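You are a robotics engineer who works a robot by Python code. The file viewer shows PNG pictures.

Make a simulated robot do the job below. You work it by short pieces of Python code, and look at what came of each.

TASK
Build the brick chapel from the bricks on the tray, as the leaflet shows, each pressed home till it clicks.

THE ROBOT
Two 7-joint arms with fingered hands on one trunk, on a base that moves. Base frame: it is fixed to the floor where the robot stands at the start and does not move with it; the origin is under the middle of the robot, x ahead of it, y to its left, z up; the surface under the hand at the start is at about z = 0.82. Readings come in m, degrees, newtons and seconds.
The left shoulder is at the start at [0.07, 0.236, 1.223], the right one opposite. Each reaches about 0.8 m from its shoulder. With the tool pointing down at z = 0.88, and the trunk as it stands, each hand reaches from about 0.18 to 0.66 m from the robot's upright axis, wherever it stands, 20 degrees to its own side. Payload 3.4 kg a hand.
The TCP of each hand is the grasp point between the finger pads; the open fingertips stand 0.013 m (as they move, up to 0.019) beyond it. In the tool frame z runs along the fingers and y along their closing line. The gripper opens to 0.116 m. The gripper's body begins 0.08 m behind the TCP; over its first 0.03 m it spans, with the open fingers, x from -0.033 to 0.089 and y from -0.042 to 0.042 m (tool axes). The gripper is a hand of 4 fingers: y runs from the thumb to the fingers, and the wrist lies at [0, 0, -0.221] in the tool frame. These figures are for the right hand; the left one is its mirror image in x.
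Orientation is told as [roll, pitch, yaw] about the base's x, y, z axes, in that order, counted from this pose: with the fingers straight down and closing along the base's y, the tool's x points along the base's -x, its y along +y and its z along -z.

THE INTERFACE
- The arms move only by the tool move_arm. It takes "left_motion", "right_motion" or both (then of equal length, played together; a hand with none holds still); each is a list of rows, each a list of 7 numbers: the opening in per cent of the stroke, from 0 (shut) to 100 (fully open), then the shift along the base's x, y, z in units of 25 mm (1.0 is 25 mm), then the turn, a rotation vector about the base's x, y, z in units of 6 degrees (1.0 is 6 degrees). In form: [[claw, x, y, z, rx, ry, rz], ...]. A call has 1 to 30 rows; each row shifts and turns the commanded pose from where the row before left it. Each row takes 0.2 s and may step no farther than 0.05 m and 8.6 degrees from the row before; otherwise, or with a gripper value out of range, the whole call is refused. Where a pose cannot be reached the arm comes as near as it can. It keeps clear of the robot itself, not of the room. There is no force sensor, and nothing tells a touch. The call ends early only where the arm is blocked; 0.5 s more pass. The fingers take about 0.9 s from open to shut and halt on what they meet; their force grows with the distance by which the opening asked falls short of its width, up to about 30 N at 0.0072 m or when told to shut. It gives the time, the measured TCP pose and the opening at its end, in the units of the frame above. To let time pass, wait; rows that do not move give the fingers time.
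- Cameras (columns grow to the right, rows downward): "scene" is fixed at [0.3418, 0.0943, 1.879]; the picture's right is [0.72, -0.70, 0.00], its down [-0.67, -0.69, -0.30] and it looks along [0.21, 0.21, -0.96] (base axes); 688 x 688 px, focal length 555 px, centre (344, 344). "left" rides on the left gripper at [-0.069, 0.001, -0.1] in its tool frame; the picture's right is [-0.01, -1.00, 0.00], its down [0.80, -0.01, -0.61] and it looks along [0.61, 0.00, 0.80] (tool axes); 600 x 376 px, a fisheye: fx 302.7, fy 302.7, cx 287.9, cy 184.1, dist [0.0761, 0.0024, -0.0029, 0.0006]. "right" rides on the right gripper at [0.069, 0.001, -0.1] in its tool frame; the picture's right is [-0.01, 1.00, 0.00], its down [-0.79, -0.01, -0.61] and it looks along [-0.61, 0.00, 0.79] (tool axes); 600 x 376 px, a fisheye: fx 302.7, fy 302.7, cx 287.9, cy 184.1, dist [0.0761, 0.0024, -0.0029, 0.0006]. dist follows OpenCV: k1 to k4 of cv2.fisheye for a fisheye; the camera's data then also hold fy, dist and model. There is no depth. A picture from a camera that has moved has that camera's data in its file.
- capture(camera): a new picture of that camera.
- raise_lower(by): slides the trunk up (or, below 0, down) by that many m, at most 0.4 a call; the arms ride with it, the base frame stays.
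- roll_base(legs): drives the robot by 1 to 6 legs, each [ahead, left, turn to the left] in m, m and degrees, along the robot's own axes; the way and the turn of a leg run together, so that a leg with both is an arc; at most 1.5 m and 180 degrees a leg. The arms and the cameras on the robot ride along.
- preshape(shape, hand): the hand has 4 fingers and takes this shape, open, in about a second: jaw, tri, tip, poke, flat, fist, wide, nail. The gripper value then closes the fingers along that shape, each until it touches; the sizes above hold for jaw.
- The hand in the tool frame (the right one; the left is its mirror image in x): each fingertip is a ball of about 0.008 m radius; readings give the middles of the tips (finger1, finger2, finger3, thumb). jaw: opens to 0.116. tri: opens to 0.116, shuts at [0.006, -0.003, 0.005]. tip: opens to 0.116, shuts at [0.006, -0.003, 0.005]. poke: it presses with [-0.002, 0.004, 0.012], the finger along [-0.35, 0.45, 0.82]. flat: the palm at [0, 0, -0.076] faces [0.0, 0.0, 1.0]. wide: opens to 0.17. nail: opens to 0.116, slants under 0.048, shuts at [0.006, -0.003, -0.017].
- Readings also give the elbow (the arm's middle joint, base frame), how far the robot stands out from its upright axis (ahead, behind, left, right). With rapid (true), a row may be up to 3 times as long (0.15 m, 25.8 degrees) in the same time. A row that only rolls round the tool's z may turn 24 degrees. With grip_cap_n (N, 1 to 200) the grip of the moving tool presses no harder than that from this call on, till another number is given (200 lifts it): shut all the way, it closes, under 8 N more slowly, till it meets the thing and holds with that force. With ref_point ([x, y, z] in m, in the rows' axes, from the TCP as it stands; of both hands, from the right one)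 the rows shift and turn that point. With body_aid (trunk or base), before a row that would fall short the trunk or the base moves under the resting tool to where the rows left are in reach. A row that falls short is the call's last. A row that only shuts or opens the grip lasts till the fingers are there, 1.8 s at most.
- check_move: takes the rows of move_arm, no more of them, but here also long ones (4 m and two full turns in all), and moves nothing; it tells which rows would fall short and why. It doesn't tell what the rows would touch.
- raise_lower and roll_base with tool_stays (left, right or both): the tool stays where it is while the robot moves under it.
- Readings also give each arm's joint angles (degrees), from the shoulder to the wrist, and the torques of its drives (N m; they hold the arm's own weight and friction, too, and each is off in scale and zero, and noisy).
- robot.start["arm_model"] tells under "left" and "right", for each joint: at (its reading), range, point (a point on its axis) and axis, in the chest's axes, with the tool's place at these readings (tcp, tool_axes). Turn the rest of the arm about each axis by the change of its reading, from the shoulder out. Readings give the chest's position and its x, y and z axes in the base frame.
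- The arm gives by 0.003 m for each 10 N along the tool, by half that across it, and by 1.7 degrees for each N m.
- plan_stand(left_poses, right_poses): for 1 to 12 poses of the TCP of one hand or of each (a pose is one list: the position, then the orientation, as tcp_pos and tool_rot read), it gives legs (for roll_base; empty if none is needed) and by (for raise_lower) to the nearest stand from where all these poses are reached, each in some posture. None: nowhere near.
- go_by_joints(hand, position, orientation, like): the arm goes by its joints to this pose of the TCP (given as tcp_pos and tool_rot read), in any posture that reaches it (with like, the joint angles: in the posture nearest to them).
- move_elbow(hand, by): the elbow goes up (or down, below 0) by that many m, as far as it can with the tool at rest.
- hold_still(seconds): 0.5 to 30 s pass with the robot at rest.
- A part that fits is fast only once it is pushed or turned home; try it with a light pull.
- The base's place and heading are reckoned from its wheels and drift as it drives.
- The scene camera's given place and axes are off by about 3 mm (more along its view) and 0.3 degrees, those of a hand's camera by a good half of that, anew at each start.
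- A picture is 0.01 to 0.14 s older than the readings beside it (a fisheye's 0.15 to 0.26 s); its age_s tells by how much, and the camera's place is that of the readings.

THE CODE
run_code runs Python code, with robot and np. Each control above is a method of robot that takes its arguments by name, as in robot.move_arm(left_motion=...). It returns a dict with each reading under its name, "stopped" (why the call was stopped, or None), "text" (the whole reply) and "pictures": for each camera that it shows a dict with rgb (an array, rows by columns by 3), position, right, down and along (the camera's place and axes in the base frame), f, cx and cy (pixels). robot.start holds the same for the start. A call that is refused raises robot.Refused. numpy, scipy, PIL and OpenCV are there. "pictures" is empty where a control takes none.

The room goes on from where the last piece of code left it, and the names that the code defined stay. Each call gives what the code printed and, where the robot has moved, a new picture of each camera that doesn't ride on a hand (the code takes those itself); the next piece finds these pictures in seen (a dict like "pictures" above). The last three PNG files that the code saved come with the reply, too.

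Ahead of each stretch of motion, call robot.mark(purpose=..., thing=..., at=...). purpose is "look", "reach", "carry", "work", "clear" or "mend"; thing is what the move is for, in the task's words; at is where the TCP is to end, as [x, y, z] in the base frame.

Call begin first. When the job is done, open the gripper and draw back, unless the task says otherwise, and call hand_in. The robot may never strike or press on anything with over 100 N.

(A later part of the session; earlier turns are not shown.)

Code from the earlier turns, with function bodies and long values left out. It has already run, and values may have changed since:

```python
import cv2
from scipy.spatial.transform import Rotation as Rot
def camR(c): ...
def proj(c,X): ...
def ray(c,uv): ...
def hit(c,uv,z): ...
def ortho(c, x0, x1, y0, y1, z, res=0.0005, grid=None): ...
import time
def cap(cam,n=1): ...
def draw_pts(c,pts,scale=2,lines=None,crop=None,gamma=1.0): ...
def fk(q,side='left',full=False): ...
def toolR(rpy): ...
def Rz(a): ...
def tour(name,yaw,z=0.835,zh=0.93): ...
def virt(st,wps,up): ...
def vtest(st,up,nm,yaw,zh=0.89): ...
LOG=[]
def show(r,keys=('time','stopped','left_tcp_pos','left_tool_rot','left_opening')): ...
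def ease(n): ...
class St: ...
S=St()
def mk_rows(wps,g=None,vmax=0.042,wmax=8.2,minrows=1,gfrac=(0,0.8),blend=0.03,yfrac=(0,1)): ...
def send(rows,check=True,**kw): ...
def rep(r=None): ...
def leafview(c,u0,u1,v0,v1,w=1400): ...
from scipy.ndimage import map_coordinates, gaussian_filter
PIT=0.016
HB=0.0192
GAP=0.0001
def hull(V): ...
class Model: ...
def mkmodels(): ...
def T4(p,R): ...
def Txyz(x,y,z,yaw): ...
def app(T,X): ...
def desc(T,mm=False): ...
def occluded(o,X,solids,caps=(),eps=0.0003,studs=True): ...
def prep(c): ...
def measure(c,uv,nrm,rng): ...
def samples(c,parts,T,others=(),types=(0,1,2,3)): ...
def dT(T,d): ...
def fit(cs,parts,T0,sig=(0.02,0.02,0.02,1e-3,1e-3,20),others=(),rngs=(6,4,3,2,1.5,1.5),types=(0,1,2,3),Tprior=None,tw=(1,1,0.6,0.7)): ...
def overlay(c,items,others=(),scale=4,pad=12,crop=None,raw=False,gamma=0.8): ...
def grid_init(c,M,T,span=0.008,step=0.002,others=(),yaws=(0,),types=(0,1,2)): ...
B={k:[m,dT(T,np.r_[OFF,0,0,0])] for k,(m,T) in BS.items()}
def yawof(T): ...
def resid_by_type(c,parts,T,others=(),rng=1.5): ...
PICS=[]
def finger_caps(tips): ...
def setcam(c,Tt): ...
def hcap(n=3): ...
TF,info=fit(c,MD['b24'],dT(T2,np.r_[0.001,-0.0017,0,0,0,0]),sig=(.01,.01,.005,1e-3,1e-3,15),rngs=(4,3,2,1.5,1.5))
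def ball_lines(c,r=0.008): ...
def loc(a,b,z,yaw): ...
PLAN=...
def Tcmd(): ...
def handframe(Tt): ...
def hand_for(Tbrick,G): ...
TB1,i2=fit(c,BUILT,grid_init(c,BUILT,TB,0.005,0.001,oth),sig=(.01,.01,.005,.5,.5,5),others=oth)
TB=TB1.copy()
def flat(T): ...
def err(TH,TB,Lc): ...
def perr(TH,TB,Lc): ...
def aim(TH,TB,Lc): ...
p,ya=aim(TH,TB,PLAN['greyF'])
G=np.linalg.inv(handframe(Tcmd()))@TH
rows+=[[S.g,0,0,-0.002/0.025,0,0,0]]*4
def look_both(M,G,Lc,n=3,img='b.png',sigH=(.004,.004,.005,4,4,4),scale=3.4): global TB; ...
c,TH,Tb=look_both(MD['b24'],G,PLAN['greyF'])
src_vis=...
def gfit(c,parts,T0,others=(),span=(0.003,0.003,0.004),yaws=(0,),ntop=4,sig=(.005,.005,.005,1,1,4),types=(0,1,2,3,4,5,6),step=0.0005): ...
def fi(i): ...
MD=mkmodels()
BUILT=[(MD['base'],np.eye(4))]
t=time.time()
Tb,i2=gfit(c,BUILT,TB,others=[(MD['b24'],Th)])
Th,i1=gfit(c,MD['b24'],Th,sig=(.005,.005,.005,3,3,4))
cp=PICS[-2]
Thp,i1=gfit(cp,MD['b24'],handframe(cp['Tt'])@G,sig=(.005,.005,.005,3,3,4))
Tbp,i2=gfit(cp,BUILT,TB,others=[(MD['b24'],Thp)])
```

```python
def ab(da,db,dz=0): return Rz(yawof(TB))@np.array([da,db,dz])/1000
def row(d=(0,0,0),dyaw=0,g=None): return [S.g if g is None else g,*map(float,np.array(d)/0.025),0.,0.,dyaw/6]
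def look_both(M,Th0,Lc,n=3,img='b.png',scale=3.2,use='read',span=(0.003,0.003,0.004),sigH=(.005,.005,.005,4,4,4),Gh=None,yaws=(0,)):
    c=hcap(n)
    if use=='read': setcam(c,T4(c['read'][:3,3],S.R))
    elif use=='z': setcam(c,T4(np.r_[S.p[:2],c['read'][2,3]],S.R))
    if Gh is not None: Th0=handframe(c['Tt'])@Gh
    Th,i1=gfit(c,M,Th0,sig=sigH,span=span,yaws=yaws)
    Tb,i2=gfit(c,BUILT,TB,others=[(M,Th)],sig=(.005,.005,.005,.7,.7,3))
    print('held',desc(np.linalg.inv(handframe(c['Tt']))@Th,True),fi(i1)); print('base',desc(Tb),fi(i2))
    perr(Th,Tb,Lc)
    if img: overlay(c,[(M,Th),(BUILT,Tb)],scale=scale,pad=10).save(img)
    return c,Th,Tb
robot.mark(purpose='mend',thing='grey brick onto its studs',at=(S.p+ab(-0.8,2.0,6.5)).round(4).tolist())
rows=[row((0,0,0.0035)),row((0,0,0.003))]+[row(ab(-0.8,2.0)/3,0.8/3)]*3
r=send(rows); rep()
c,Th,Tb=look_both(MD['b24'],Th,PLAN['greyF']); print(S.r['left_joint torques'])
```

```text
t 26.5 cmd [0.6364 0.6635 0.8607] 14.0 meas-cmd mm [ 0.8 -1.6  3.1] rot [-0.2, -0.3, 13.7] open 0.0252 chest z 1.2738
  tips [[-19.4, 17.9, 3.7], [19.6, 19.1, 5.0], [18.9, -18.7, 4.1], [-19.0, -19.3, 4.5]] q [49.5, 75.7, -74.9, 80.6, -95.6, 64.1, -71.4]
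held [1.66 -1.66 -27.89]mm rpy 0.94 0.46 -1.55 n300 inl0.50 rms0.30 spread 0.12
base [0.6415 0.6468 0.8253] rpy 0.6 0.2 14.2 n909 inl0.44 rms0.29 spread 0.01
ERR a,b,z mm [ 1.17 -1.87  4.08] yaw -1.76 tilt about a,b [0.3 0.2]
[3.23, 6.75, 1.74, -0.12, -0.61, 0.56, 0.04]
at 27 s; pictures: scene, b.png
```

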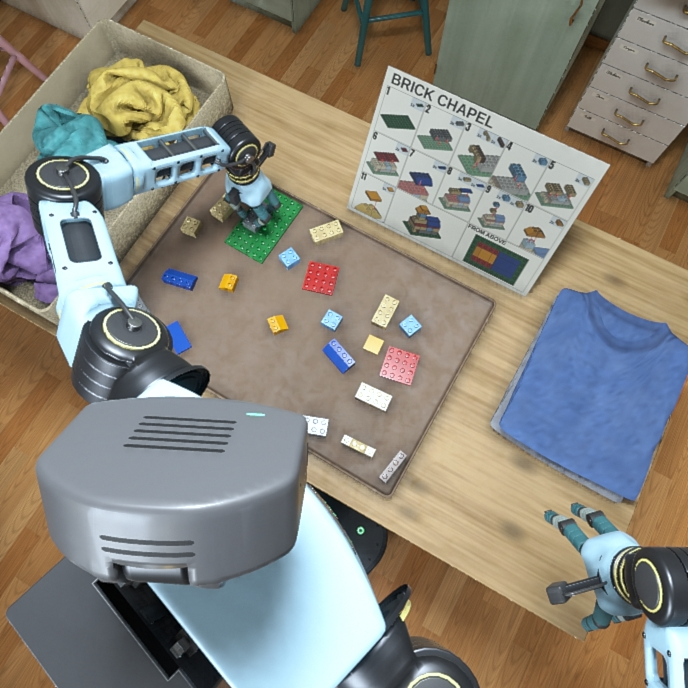

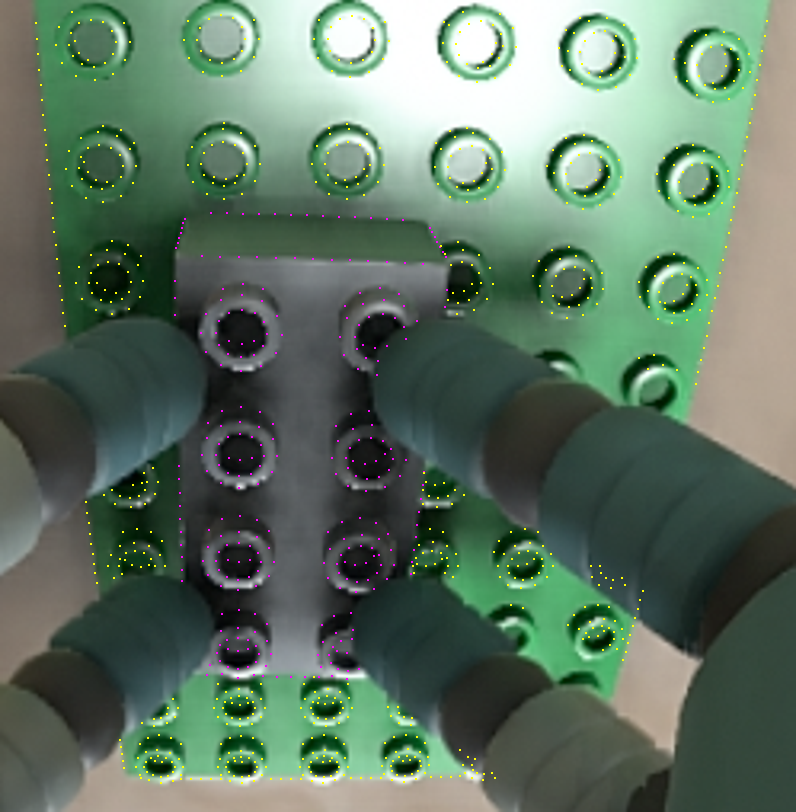

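```python
ctr=Th[:3,3]; print(desc(Th))
robot.mark(purpose='mend',thing='regrip grey brick',at=[round(ctr[0],4),round(ctr[1],4),round(ctr[2]+0.016,4)])
rows=[row((0,0,0.006),g=30),row(g=42)]
r=send(rows)
c=hcap(); Th,i1=gfit(c,MD['b24'],Th,sig=(.005,.005,.005,2,2,4)); Tb,i2=gfit(c,BUILT,TB,others=[(MD['b24'],Th)],sig=(.005,.005,.005,.7,.7,3)); print(desc(Th),fi(i1),desc(Tb),fi(i2)); perr(Th,Tb,PLAN['greyF'])
ctr=Th[:3,3]; ya=(yawof(Th)+90)%180-90
r=send(mk_rows([(ctr[0],ctr[1],ctr[2]+0.016,ya)],minrows=3)+[row(g=0)],grip_cap_n=10); rep()
c,Th,Tb=look_both(MD['b24'],Th,PLAN['greyF'],use='cmd')
```

```text
[0.6392 0.6607 0.8359] rpy 0.9 0.5 12.4
[0.6382 0.6624 0.8375] rpy 3.0 -0.0 14.4 n359 inl0.63 rms0.27 spread 0.0 [0.6425 0.6469 0.8272] rpy 0.4 -0.0 14.3 n1146 inl0.46 rms0.28 spread 0.01
ERR a,b,z mm [-0.36  0.18  3.81] yaw 0.07 tilt about a,b [2.6 0. ]
t 29.9 cmd [0.6382 0.6624 0.8535] 14.4 meas-cmd mm [-0.7 -0.7  4.4] rot [0.0, -0.1, 14.1] open 0.0187 chest z 1.2754
  tips [[-19.8, 21.2, 5.3], [19.0, 21.4, 4.9], [18.9, -19.3, 4.6], [-17.9, -18.3, 6.2]] q [49.0, 74.5, -75.0, 79.3, -96.1, 63.8, -71.0]
held [-0.58 1.17 -20.96]mm rpy 0.38 1.05 -0.10 n344 inl0.50 rms0.29 spread 3.77
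base [0.6416 0.6478 0.8232] rpy 0.4 0.0 14.2 n939 inl0.42 rms0.30 spread 0.02
ERR a,b,z mm [-0.38  0.23  2.79] yaw 0.07 tilt about a,b [-0.1  1. ]
at 30 s; pictures: scene, b.png
```

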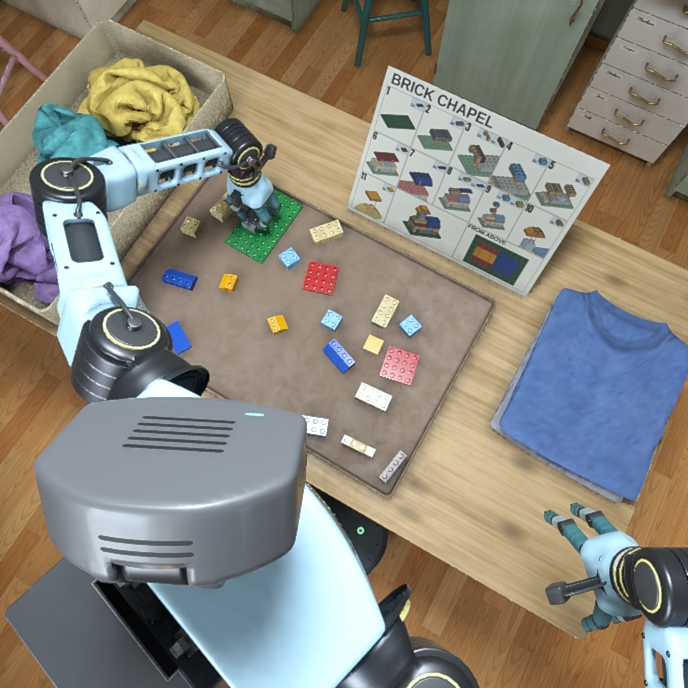

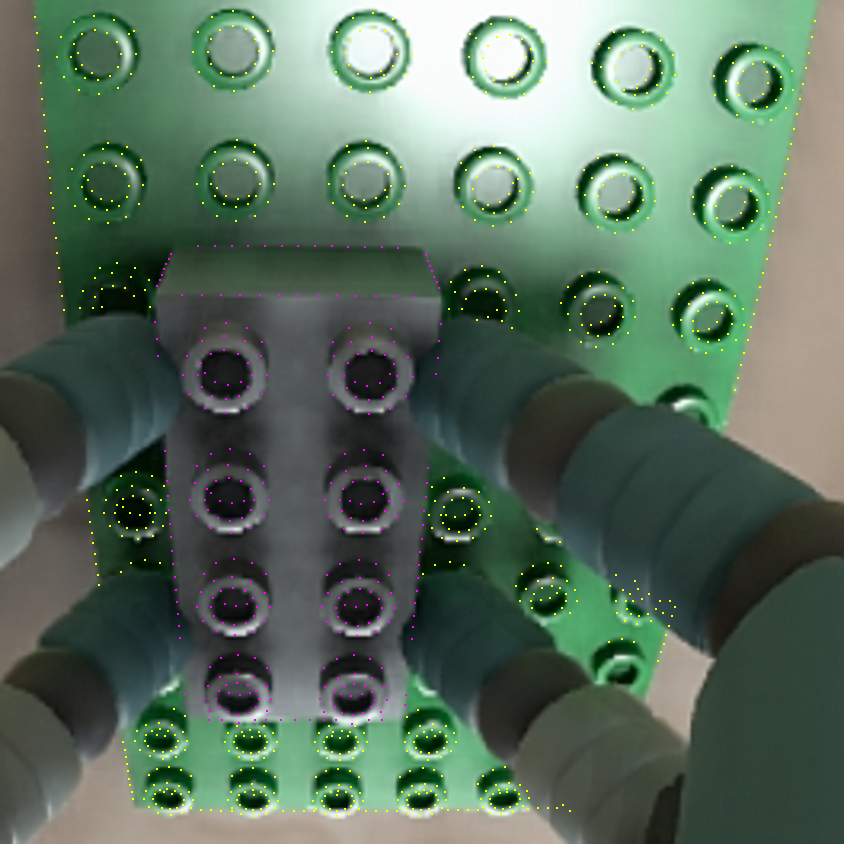

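```python
robot.mark(purpose='work',thing='press grey brick home',at=(S.p+[0,0,-0.007]).round(4).tolist())
r=send([row((0,0,-0.0035))]*2); rep()
c,Th,Tb=look_both(MD['b24'],dT(Th,np.r_[0,0,0.002,0,0,0]),PLAN['greyF'],use='z',span=(0.003,0.003,0.005)); print(S.r['left_joint torques'])
```

```text
t 30.9 cmd [0.6382 0.6624 0.8465] 14.4 meas-cmd mm [-1.4 -1.1  4.5] rot [0.0, 0.0, 14.2] open 0.0236 chest z 1.2753
  tips [[-19.6, 20.4, 4.1], [19.5, 20.9, 3.0], [19.3, -16.2, 5.4], [-18.0, -16.6, 3.5]] q [48.5, 73.9, -75.2, 78.5, -96.1, 63.1, -71.1]
held [0.38 2.49 -17.50]mm rpy 0.61 2.95 -1.17 n345 inl0.53 rms0.28 spread 0.01
base [0.6421 0.6492 0.8256] rpy 0.4 0.0 13.2 n938 inl0.41 rms0.29 spread 1.81
ERR a,b,z mm [-0.43  0.32  1.39] yaw -0.06 tilt about a,b [0.2 2.9]
[3.94, 5.71, 2.5, -0.11, -0.47, -0.24, 0.05]
at 31 s; pictures: scene, b.png
```

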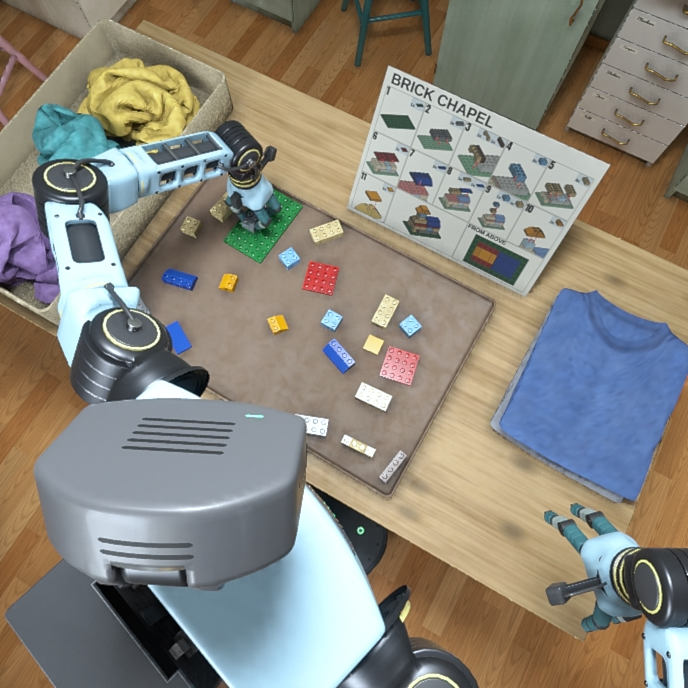

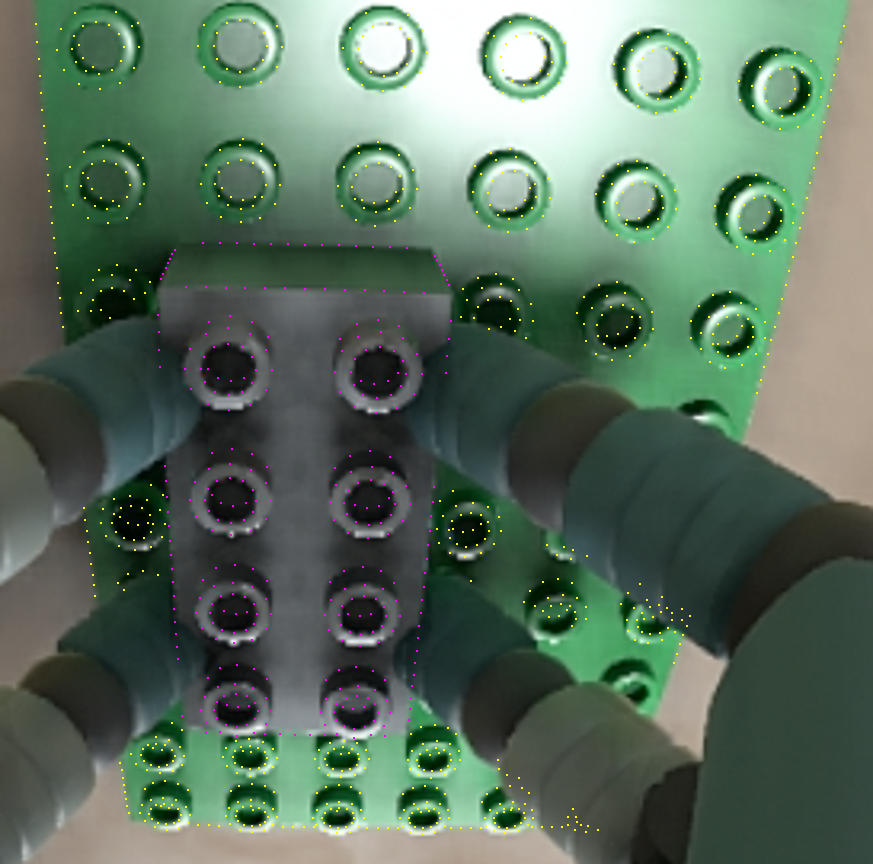

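```python
TB=flat(Tb); TB[2,3]=0.8262
home=TB@PLAN['greyF']; top=home[2,3]+HB
robot.mark(purpose='work',thing='press grey brick home',at=[round(home[0,3],4),round(home[1,3],4),round(top+0.003,4)])
r=send([row((0,0,0.004),g=36),row(g=36)])
r=send(mk_rows([(home[0,3],home[1,3],top+0.024,yawof(home))],minrows=2)+[row(g=0)]); rep()
c=hcap(); Th,i1=gfit(c,MD['b24'],dT(home,np.r_[0,0,0.001,0,0,0]),sig=(.005,.005,.005,3,3,4)); Tb,i2=gfit(c,BUILT,TB,others=[(MD['b24'],Th)],sig=(.005,.005,.005,.7,.7,3)); print(desc(Th),fi(i1),desc(Tb),fi(i2)); perr(Th,Tb,PLAN['greyF'])
r=send(mk_rows([(home[0,3],home[1,3],top+0.002,yawof(home))],minrows=4)); rep()
c,Th,Tb=look_both(MD['b24'],home,PLAN['greyF'],use='z',span=(0.003,0.003,0.004)); print(S.r['left_joint torques'])
```

```text
t 35.0 cmd [0.6384 0.6647 0.8758] 13.2 meas-cmd mm [ 0.3 -0.6  0.4] rot [0.0, 0.2, 13.0] open 0.0001 chest z 1.2752
  tips [[-19.2, 5.9, 5.1], [19.6, 8.1, 5.0], [19.8, -4.1, 5.4], [-17.9, -5.3, 5.1]] q [50.2, 76.4, -73.9, 81.7, -95.8, 66.3, -71.8]
[0.6374 0.6647 0.8337] rpy 0.5 2.4 12.8 n179 inl0.60 rms0.27 spread 0.01 [0.6414 0.6490 0.8263] rpy 0.5 -0.1 12.8 n810 inl0.41 rms0.29 spread 0.01
ERR a,b,z mm [-0.43  0.26  0.89] yaw -0.03 tilt about a,b [-0.   2.4]
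t 36.2 cmd [0.6384 0.6647 0.8538] 13.2 meas-cmd mm [-1.6 -3.7 12.7] rot [-0.2, -0.6, 12.9] open 0.0001 chest z 1.2751
  tips [[-19.1, 4.0, 3.7], [18.8, 6.1, 4.1], [18.8, -1.1, 3.1], [-18.0, -2.5, 3.3]] q [49.1, 75.0, -74.1, 79.6, -95.8, 64.3, -72.7]
held [-0.99 2.95 -34.76]mm rpy 0.76 0.64 -0.26 n156 inl0.53 rms0.28 spread 0.03
base [0.6407 0.6517 0.8258] rpy 0.4 0.5 12.9 n801 inl0.39 rms0.32 spread 0.07
ERR a,b,z mm [-0.37  0.22 -0.57] yaw 0.04 tilt about a,b [0.3 0.2]
[-2.05, 4.3, -1.57, -1.53, -0.8, -0.08, 0.15]
at 36 s; pictures: scene, b.png
```

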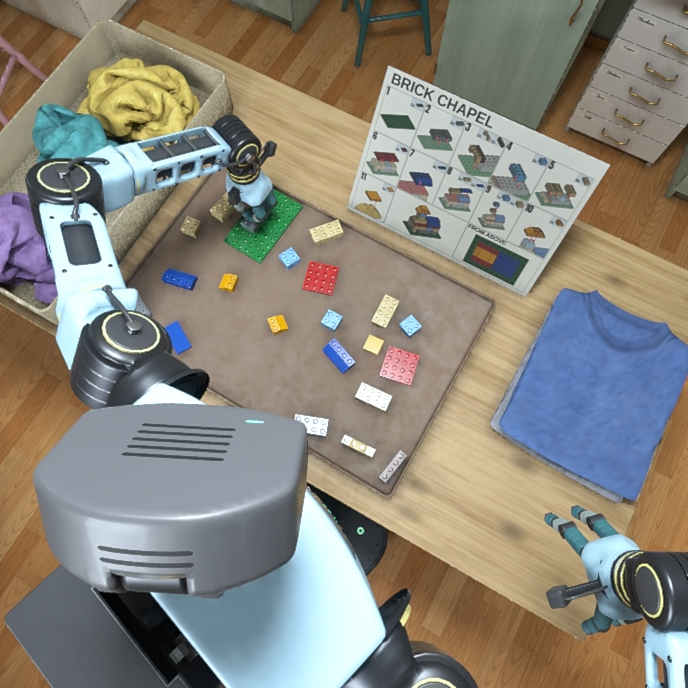

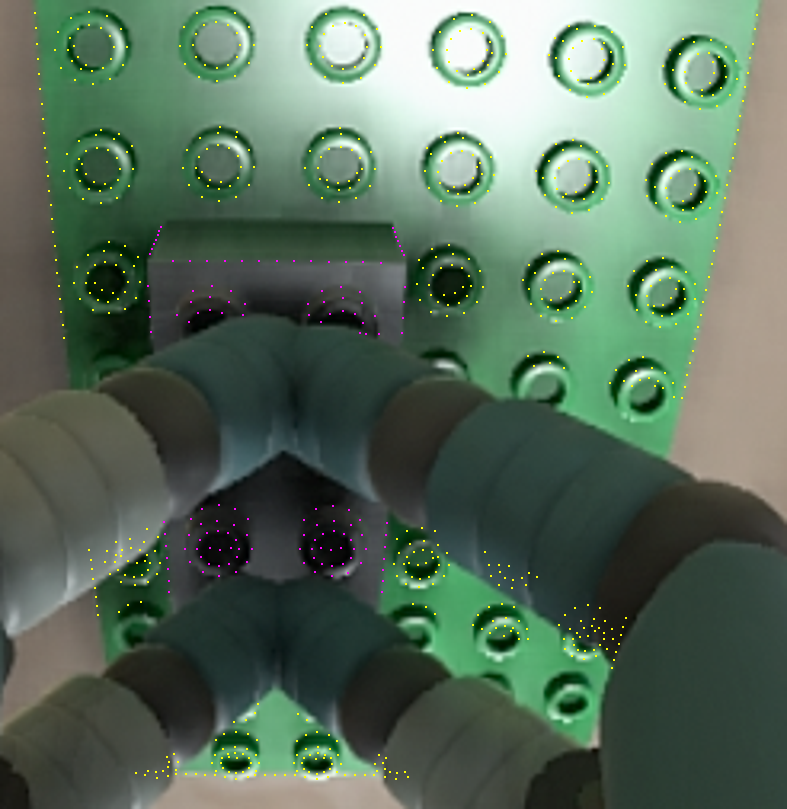

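```python
BUILT.append((MD['b24'],PLAN['greyF'])); DONE=['greyF']
def others_on_tray(skip): return [(MD[m],T) for k,(m,T) in B.items() if k not in DONE and k not in(skip,'base')]
def grasp_pose(T,yaw,dx=0.019,dy=0.0):
    """TCP xy for a brick point that lies dx toward the camera"""
    return T[:3,3]-Rz(yaw)@np.array([dx,dy,0])
def near_yaw(T,want,period=180,base=0):
    y=yawof(T)+base; return y+period*np.round((want-y)/period)
def pct(mm): return float(mm/116*100)
def see_pick(k,img='b.png',span=(0.006,0.006,0.003),scale=2.6,pad=70):
    m,T=B[k]; c=hcap(); T1,info=gfit(c,MD[m],T,span=span,yaws=(-3,-1.5,0,1.5,3),sig=(.01,.01,.005,.3,.3,15),step=0.0006)
    print(k,desc(T1),fi(info),'shift',((T1-T)[:3,3]*1000).round(1)); B[k][1]=T1
    if img: overlay(c,[(MD[m],T1)],scale=scale,pad=pad).save(img)
    return c,T1
k='greyN'; T=B[k][1]; ya=near_yaw(T,37,base=90); p=grasp_pose(T,ya); print(p,ya)
robot.mark(purpose='reach',thing='grey 2x4 brick',at=[round(p[0],4),round(p[1],4),0.842])
r=send(mk_rows([(S.p[0],S.p[1],0.895,None),(p[0]+0.04,p[1]+0.05,0.89,None),(p[0],p[1],0.87,ya)],g=pct(80),gfrac=(0.25,0.9),yfrac=(0.2,1))); rep()
c,T=see_pick(k,pad=130,scale=2.2)
```

```text
[0.4013801  0.24924907 0.82499999] 36.973297166086546
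t 40.7 cmd [0.4014 0.2492 0.87  ] 37.0 meas-cmd mm [0.7 1.  0.3] rot [-0.2, 0.1, 36.6] open 0.0819 chest z 1.2738
  tips [[-18.6, 48.3, 5.3], [18.7, 47.8, 5.2], [19.4, -48.3, 5.1], [-17.9, -47.9, 5.1]] q [35.0, 40.2, -92.2, 137.7, -146.4, 95.1, 42.2]
greyN [0.4151 0.2640 0.8256] rpy 0.0 0.1 -53.1 n379 inl0.64 rms0.25 spread 0.0 shift [-1.4  3.3  0.6]
at 41 s; pictures: scene, b.png
```

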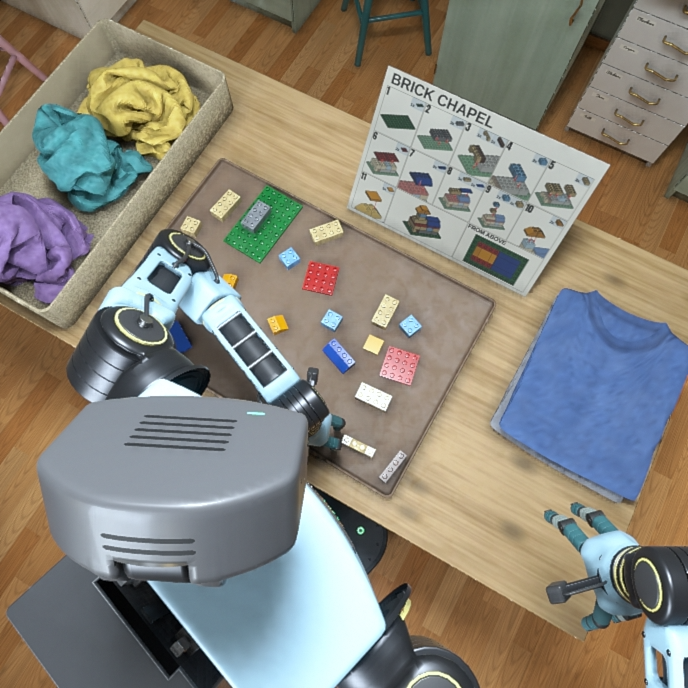

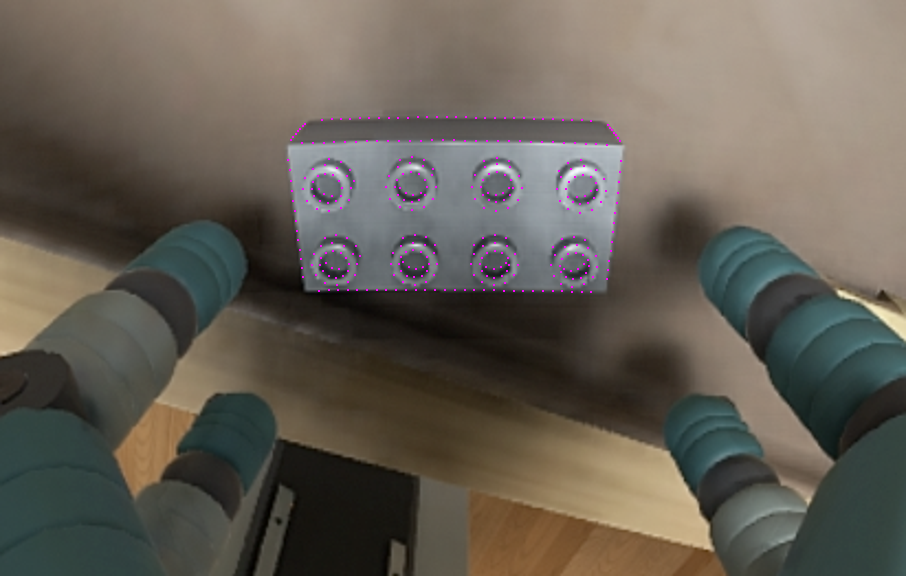

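```python
def grip(k,ya,dx,dy,zb,gmm,cap_=10,img='b.png',zt=None):
    m,T=B[k]; p=grasp_pose(T,ya,dx,dy); z=(T[2,3] if zt is None else zt)+zb
    rows=mk_rows([(p[0],p[1],z+0.012,None),(p[0],p[1],z,ya)],minrows=3,blend=0.01)+[row(g=pct(gmm))]
    send(rows,grip_cap_n=cap_); rep()
    c=hcap(); Th,info=gfit(c,MD[m],T,sig=(.005,.005,.005,5,5,5),yaws=(-2,0,2)); Gh=np.linalg.inv(handframe(c['Tt']))@Th
    print('in hand',desc(Gh,True),fi(info))
    if img: overlay(c,[(MD[m],Th)],scale=2.6,pad=50).save(img)
    return Gh
ya=near_yaw(T,37,base=90)
G=grip('greyN',ya,0.019,0,0.0165,59)
```

```text
t 43.4 cmd [0.4    0.2526 0.8421] 36.9 meas-cmd mm [-1.7 -0.2 -1.4] rot [-0.2, 0.1, 36.9] open 0.0532 chest z 1.2734
  tips [[-19.6, 36.1, 5.4], [18.9, 33.8, 4.4], [19.3, -27.4, 3.5], [-18.2, -35.9, 3.7]] q [33.1, 40.9, -94.4, 133.6, -149.8, 90.4, 41.2]
in hand [20.39 -0.02 -14.86]mm rpy -0.01 0.27 -90.45 n383 inl0.59 rms0.27 spread 0.01
at 43 s; pictures: scene, b.png
```

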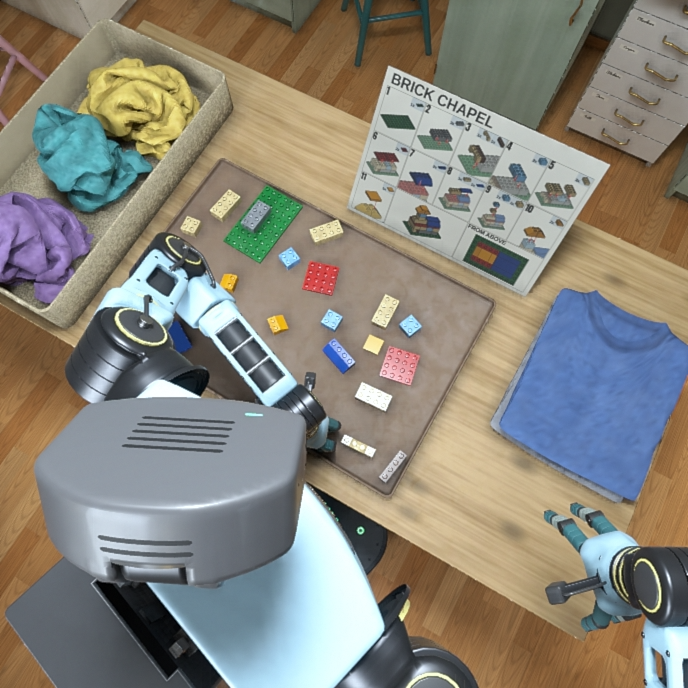

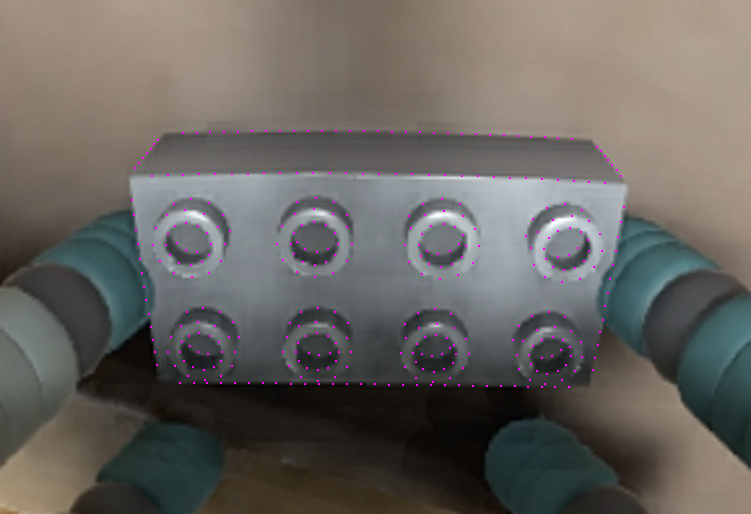

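```python
TB=Txyz(0.6414,0.6490,0.8262,12.9)
def goal_for(k,G,want):
    best=None
    sym=(0,) if B[k][0] in('s24','s22') else ((0,90,180,270) if B[k][0] in('b22','p44','t22') else (0,180))
    for s in sym:
        Tg=TB@PLAN[k]@Txyz(0,0,0,s); p,ya=hand_for(Tg,flat(G)); ya+=360*np.round((want-ya)/360)
        if best is None or abs(ya-want)<abs(best[1]-want): best=(p,ya,s)
    PLAN[k]=PLAN[k]@Txyz(0,0,0,best[2]); return best[0],best[1]
def carry(k,G,want,off,zc,thing,hov=0.010,via=(),**kw):
    p,ya=goal_for(k,G,want); q=p+ab(*off)
    robot.mark(purpose='carry',thing=thing,at=p.round(4).tolist())
    send(mk_rows([(S.p[0],S.p[1],zc if not via else via[0][2],None),*via,(q[0],q[1],zc,None),(q[0],q[1],q[2]+hov,ya)],yfrac=kw.pop('yfrac',(0.1,0.85)),blend=kw.pop('blend',0.02))); rep()
    return measure_hover(k,G,**kw)
def measure_hover(k,G,span=(0.004,0.004,0.004),img='b.png',scale=3.0,use='cmd',wide=0.004):
    global TB
    M=MD[B[k][0]]; c=hcap()
    if use=='z': setcam(c,T4(np.r_[S.p[:2],c['read'][2,3]],S.R))
    Th0=handframe(c['Tt'])@G
    Th,i1=gfit(c,M,Th0,sig=(.005,.005,.005,6,6,4),span=(0.002,0.002,0.003),yaws=(-1.5,0,1.5))
    Tb,i2=gfit(c,BUILT,TB,others=[(M,Th)],sig=(.005,.005,.005,.7,.7,3),span=(wide,wide,0.004),yaws=(-1,0,1))
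    Gn=np.linalg.inv(handframe(c['Tt']))@Th
    print('held',desc(Gn,True),fi(i1)); print('base',desc(Tb),fi(i2)); perr(Th,Tb,PLAN[k])
    if img: overlay(c,[(M,Th),(BUILT,Tb)],scale=scale,pad=10).save(img)
    TB=Tb; S.Th=Th; S.G=Gn; S.c=c; c['fit']=(k,Th,Tb)
    return Gn
G=carry('greyN',G,103,(0,-5),0.89,'grey 2x4 brick')
```

```text
t 47.8 cmd [0.6508 0.6087 0.8575] 103.4 meas-cmd mm [-0.6  0.2 -0.9] rot [0.0, -0.1, 103.1] open 0.0555 chest z 1.2745
  tips [[-19.2, 36.9, 5.1], [18.5, 36.1, 4.4], [19.1, -33.8, 5.4], [-18.3, -36.2, 4.7]] q [40.8, 70.5, -63.2, 85.9, -104.4, 68.7, 27.5]
held [20.55 0.70 -15.29]mm rpy 0.58 0.39 -90.35 n383 inl0.52 rms0.29 spread 0.0
base [0.6380 0.6495 0.8271] rpy -0.0 0.2 13.1 n783 inl0.42 rms0.33 spread 0.05
ERR a,b,z mm [ 2.37 -6.14  8.65] yaw -0.11 tilt about a,b [0.6 0.2]
at 48 s; pictures: scene, b.png
```

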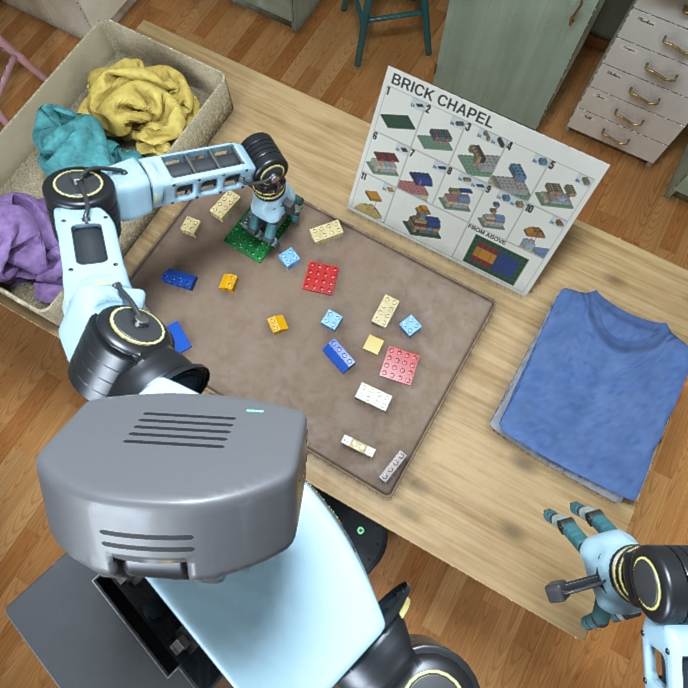

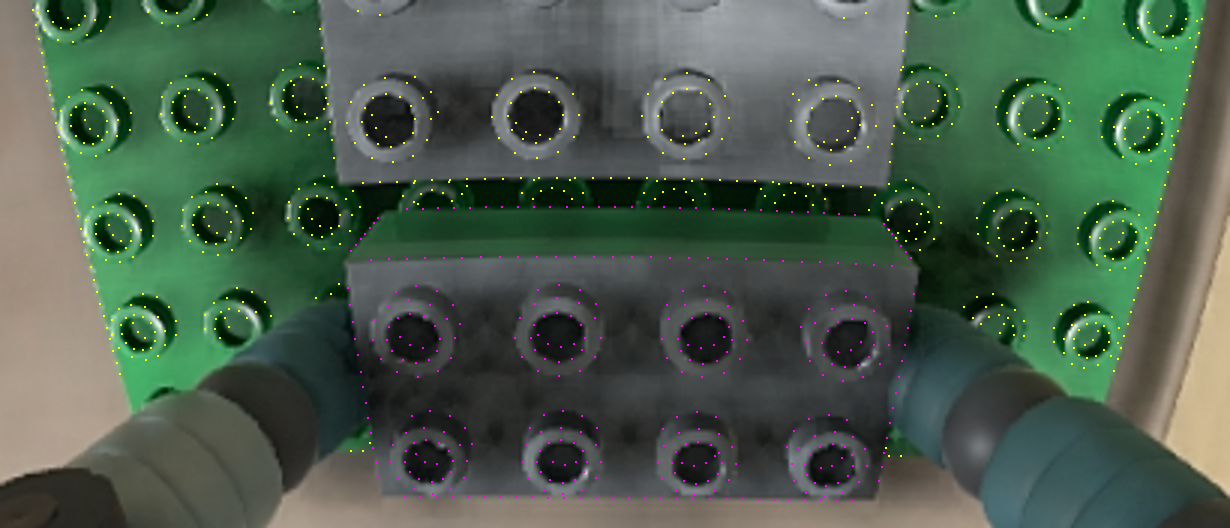

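```python
def align(k,h,gap=(0,0)):
    p,ya=aim(S.Th,TB,PLAN[k]); p=p+ab(*gap)
    return mk_rows([(p[0],p[1],p[2]+h,ya)],minrows=2),p
rows,p=align('greyN',0.0055,(0,-0.2)); send(rows); rep()
G=measure_hover('greyN',G,wide=0.002)
```

```text
t 48.5 cmd [0.6471 0.6139 0.8543] 103.5 meas-cmd mm [-0.5  0.3  1.4] rot [-0.2, 0.0, 103.3] open 0.0555 chest z 1.2745
  tips [[-19.2, 36.9, 5.1], [18.5, 36.1, 4.4], [19.1, -33.8, 5.4], [-18.3, -36.2, 4.7]] q [40.2, 71.1, -63.2, 85.8, -103.9, 68.0, 27.2]
held [20.54 0.74 -15.19]mm rpy 0.41 0.52 -90.40 n383 inl0.50 rms0.32 spread 0.76
base [0.6375 0.6520 0.8254] rpy 0.1 0.2 13.2 n828 inl0.41 rms0.34 spread 0.47
ERR a,b,z mm [-0.17 -2.66  7.32] yaw -0.09 tilt about a,b [0.3 0.3]
at 48 s; pictures: scene, b.png
```

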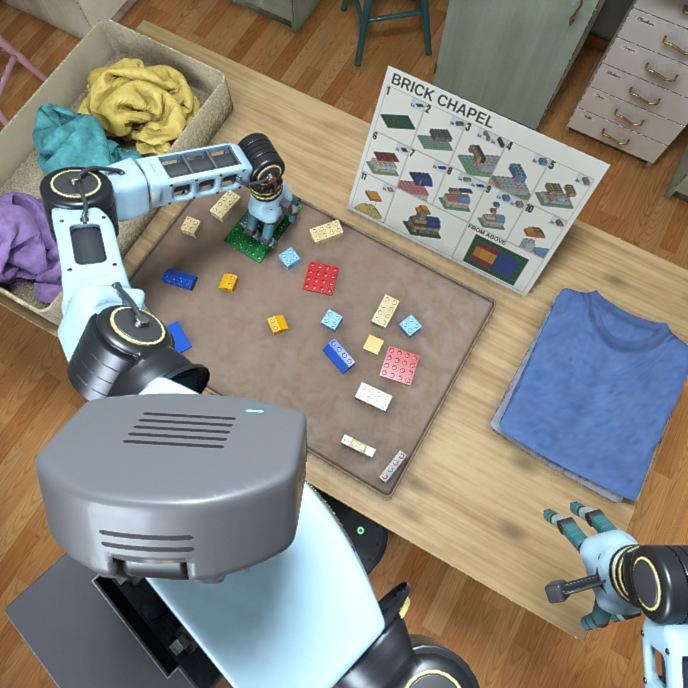

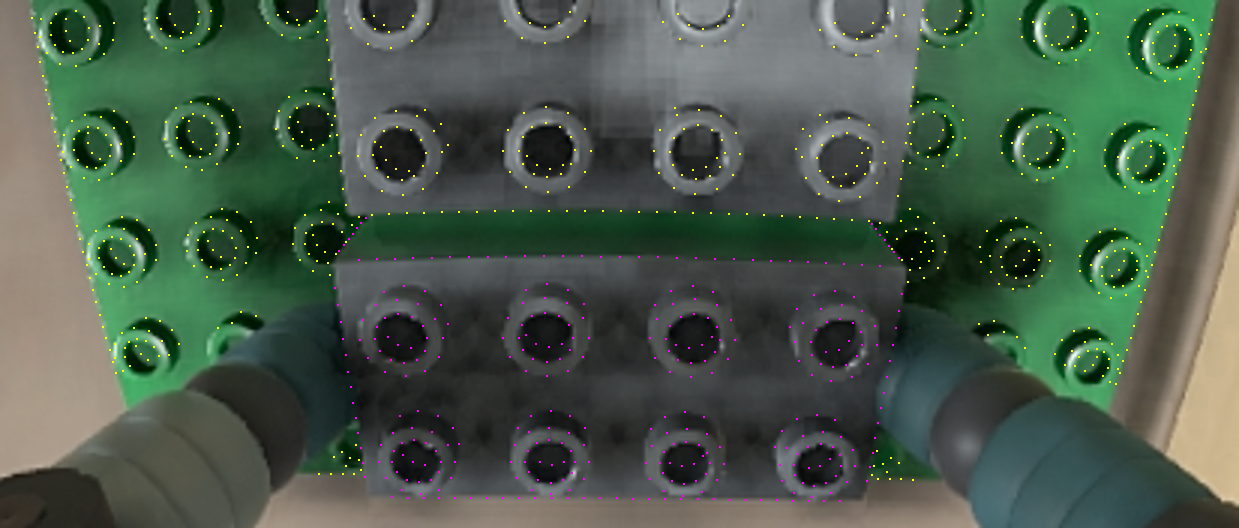

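```python
rc=robot.capture(camera='left'); print(rc['text'],rc['taken'],rc['pictures']['left']['age_s'],rc['pictures']['left']['position'],S.c['raw']['position'],PICS[-2]['raw']['position'])
print('frame sd',[round(p['sd'],2) for p in PICS])
G=measure_hover('greyN',G,wide=0.004,img=None)
```

```text
taken  0.171 [0.6306 0.6786 0.9541] [0.6306 0.6786 0.9541] [0.6342 0.6741 0.9568]
frame sd [4.63, 3.14, 3.84, 4.84, 4.36, 2.71, 3.54, 2.97, 2.0, 2.82, 4.5, 4.19, 2.94, 2.42]
held [20.53 0.73 -15.19]mm rpy 0.39 0.49 -90.39 n383 inl0.49 rms0.32 spread 0.7
base [0.6375 0.6520 0.8255] rpy 0.1 0.3 13.1 n825 inl0.41 rms0.33 spread 0.14
ERR a,b,z mm [-0.16 -2.7   7.23] yaw -0.07 tilt about a,b [0.3 0.2]
at 48 s; pictures: none, as the robot has not moved
```

```python
def wait(s=0.5):
    S.r=robot.hold_still(seconds=s); return S.r
wait(); rep()
G=measure_hover('greyN',G,wide=0.004,img=None)
```

```text
t 49.0 cmd [0.6471 0.6139 0.8543] 103.5 meas-cmd mm [-0.6  0.5  1.4] rot [-0.2, 0.0, 103.4] open 0.0555 chest z 1.2745
  tips [[-19.2, 36.9, 5.1], [18.5, 36.1, 4.4], [19.1, -33.8, 5.4], [-18.3, -36.2, 4.7]] q [40.2, 71.1, -63.2, 85.8, -103.9, 68.0, 27.3]
held [20.79 0.69 -15.19]mm rpy 1.01 0.36 -90.39 n384 inl0.51 rms0.30 spread 0.04
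base [0.6387 0.6509 0.8259] rpy 0.2 0.1 12.7 n854 inl0.43 rms0.33 spread 0.17
ERR a,b,z mm [-0.95 -1.06  6.86] yaw 0.33 tilt about a,b [0.8 0.2]
at 49 s; pictures: scene
```

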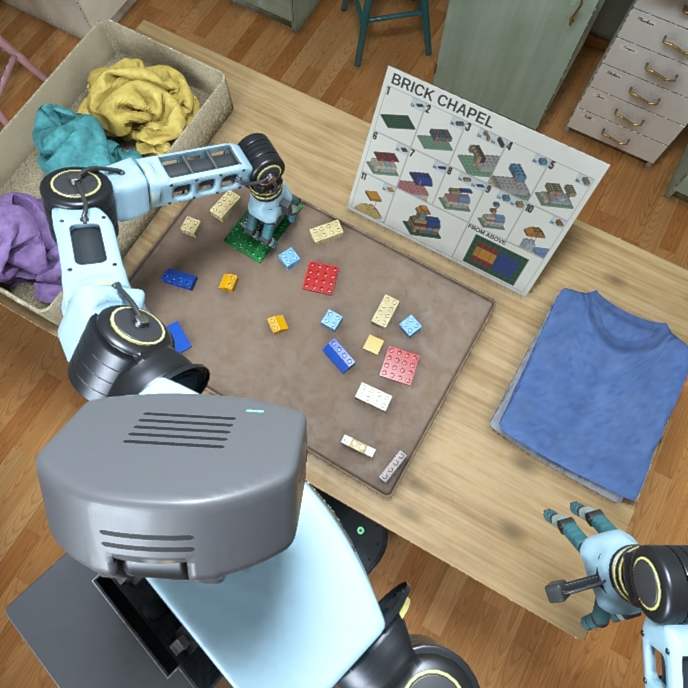

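```python
def calib(data,rng=1.3):
    names=['dH','dSH','dSR','dSI','dGAP']; rowsA=[];rowsb=[];ws=[];blocks=[]
    for c,M,T,oth in data:
        P,TT,TY,off,w,n,uv=resid_by_type(c,M,T,oth,rng); w=w*np.array((1.5,1.5,0.8,0.4,0.6,0.3,0.2))[TY]
        f=lambda T,P:((proj(c,app(T,P))-uv)*n).sum(1)
        Jp=np.array([f(dT(T,np.eye(6)[k]*1e-5),P)/1e-5 for k in range(6)]).T
        nr=np.c_[TT[:,1],-TT[:,0],0*TT[:,0]]; ez=np.array([0,0,1.]); X=M.nx*PIT/2-GAP; Y=M.ny*PIT/2-GAP
        D=[(P[:,2:3]>1e-6)*ez,np.isin(TY,(3,4))[:,None]*ez,np.isin(TY,(3,5))[:,None]*nr,np.isin(TY,(4,6))[:,None]*nr,
           -np.c_[np.sign(P[:,0])*(np.abs(P[:,0])>X-1e-6),np.sign(P[:,1])*(np.abs(P[:,1])>Y-1e-6),0*P[:,0]]*(TY<3)[:,None]]
        Jd=np.array([f(T,P+d*1e-5)/1e-5 for d in D]).T
        blocks.append((Jp,Jd,off,w))
    nb=len(blocks); J=np.zeros((sum(len(b[2]) for b in blocks),6*nb+5)); i=0
    for k,b in enumerate(blocks): J[i:i+len(b[2]),6*k:6*k+6]=b[0]; J[i:i+len(b[2]),-5:]=b[1]; i+=len(b[2])
    y=np.concatenate([b[2] for b in blocks]); w0=np.concatenate([b[3] for b in blocks]); x=np.zeros(J.shape[1])
    pr=np.r_[np.tile([1/.01**2]*3+[1/np.radians(0.5)**2]*2+[1],nb),[1/.002**2]*5]
    for it in range(8):
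        W=w0/(1+((y-J@x)/0.35)**2); A=J.T@(J*W[:,None])+np.diag(pr); x=np.linalg.solve(A,J.T@(W*y))
    return dict(zip(names,zip((x[-5:]*1000).round(2),(np.sqrt(np.diag(np.linalg.inv(A)))[-5:]*1000*0.4).round(2))))
dataB=[]
for c,T0 in ((PICS[0],TF),(PICS[-6],B['greyN'][1]),(PICS[-5],B['greyN'][1]),(PICS[-4],PICS[-4]['fit'][1]),(PICS[-1],PICS[-1]['fit'][1]),(PICS[2],Thp)):
    T,i=gfit(c,MD['b24'],T0,sig=(.005,.005,.005,.5,.5,4)); print(desc(T),fi(i)); dataB.append((c,MD['b24'],T,[]))
print(calib(dataB))
dataP=[]
for c,T0,oth in ((PICS[2],Tbp,[(MD['b24'],Thp)]),(PICS[-1],PICS[-1]['fit'][2],[(MD['b24'],PICS[-1]['fit'][1]),(MD['b24'],PICS[-1]['fit'][2]@PLAN['greyF'])]),(PICS[-4],PICS[-4]['fit'][2],[(MD['b24'],PICS[-4]['fit'][1]),(MD['b24'],PICS[-4]['fit'][2]@PLAN['greyF'])])):
    T,i=gfit(c,MD['base'],T0,others=oth,sig=(.005,.005,.005,.5,.5,4)); print(desc(T),fi(i)); dataP.append((c,MD['base'],T,oth))
    if len(oth)>1:
        Tg,i=gfit(c,MD['b24'],T@PLAN['greyF'],others=oth[:1],sig=(.005,.005,.005,.3,.3,4)); perr(Tg,T,PLAN['greyF'])
print(calib(dataP))
```

```text
[0.7848 0.2399 0.8272] rpy -0.1 -0.1 -41.2 n363 inl0.50 rms0.29 spread 0.01
[0.4151 0.2640 0.8256] rpy 0.1 0.2 -53.1 n379 inl0.65 rms0.25 spread 0.0
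[0.4163 0.2648 0.8272] rpy 0.0 0.2 -53.5 n383 inl0.59 rms0.27 spread 0.0
[0.6454 0.6285 0.8422] rpy 0.6 0.4 13.0 n383 inl0.53 rms0.30 spread 0.0
[0.6416 0.6340 0.8391] rpy 1.0 0.4 13.1 n384 inl0.51 rms0.30 spread 0.01
[0.6359 0.6571 0.8442] rpy -0.3 -0.3 -165.2 n329 inl0.52 rms0.27 spread 0.03
{'dH': (np.float64(-0.08), np.float64(0.1)), 'dSH': (np.float64(0.14), np.float64(0.03)), 'dSR': (np.float64(-0.03), np.float64(0.01)), 'dSI': (np.float64(0.03), np.float64(0.01)), 'dGAP': (np.float64(0.16), np.float64(0.01))}
[0.6425 0.6464 0.8264] rpy 0.4 0.1 14.0 n770 inl0.44 rms0.29 spread 1.75
[0.6387 0.6509 0.8261] rpy 0.5 0.3 12.7 n615 inl0.42 rms0.31 spread 1.81
ERR a,b,z mm [-0.    0.25 -0.19] yaw -0.10 tilt about a,b [ 0.1 -0.1]
[0.6379 0.6495 0.8273] rpy 0.2 0.3 13.1 n620 inl0.39 rms0.32 spread 2.02
ERR a,b,z mm [ 0.05  0.1  -0.32] yaw -0.02 tilt about a,b [ 0. -0.]
{'dH': (np.float64(0.01), np.float64(0.76)), 'dSH': (np.float64(0.18), np.float64(0.06)), 'dSR': (np.float64(-0.06), np.float64(0.01)), 'dSI': (np.float64(0.07), np.float64(0.01)), 'dGAP': (np.float64(0.2), np.float64(0.04))}
at 49 s; pictures: none, as the robot has not moved
```

```python
src_vis=src_vis.replace("SR=0.00465; SH=0.004","SR=0.0046; SH=0.0042").replace("SI=0.00295","SI=0.003").replace("GAP=0.0001","GAP=0.00027")
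open('vis.py','w').write(src_vis); exec(src_vis); MD=mkmodels()
def rebuild():
    global BUILT
    BUILT=[(MD['base'],np.eye(4))]+[(MD[B[k][0]],PLAN[k]) for k in DONE]
rebuild()
G=measure_hover('greyN',G,wide=0.002,img=None)
p,ya=aim(S.Th,TB,PLAN['greyN']); print(p-S.p,ya)
robot.mark(purpose='work',thing='seat grey brick',at=p.round(4).tolist())
rows=mk_rows([(p[0],p[1],p[2]+0.0055,ya)],minrows=1)+[row((0,0,-0.002))]*3+[row()]
send(rows); rep()
G=measure_hover('greyN',G,wide=0.003,use='z')
```

```text
held [20.95 0.70 -14.73]mm rpy 0.63 0.48 -90.43 n380 inl0.53 rms0.27 spread 0.01
base [0.6387 0.6509 0.8261] rpy 0.1 0.1 12.8 n856 inl0.48 rms0.26 spread 0.0
ERR a,b,z mm [-0.97 -0.93  7.13] yaw 0.27 tilt about a,b [0.5 0.3]
[ 0.00062527  0.00110718 -0.007135  ] 103.1916153221188
t 50.1 cmd [0.6478 0.615  0.8467] 103.2 meas-cmd mm [-0.9  0.3  1.2] rot [0.0, -0.4, 103.1] open 0.0585 chest z 1.2748
  tips [[-19.2, 37.8, 5.1], [19.6, 36.5, 4.8], [18.8, -35.7, 3.6], [-17.7, -37.9, 5.9]] q [40.0, 70.1, -63.4, 84.2, -104.2, 67.6, 26.1]
held [20.93 0.64 -12.50]mm rpy 0.16 0.43 -90.16 n380 inl0.52 rms0.28 spread 0.03
base [0.6388 0.6506 0.8252] rpy 0.1 0.1 13.0 n931 inl0.46 rms0.28 spread 0.01
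ERR a,b,z mm [-0.01  0.28  3.81] yaw 0.05 tilt about a,b [0.  0.4]
at 50 s; pictures: scene, b.png
```

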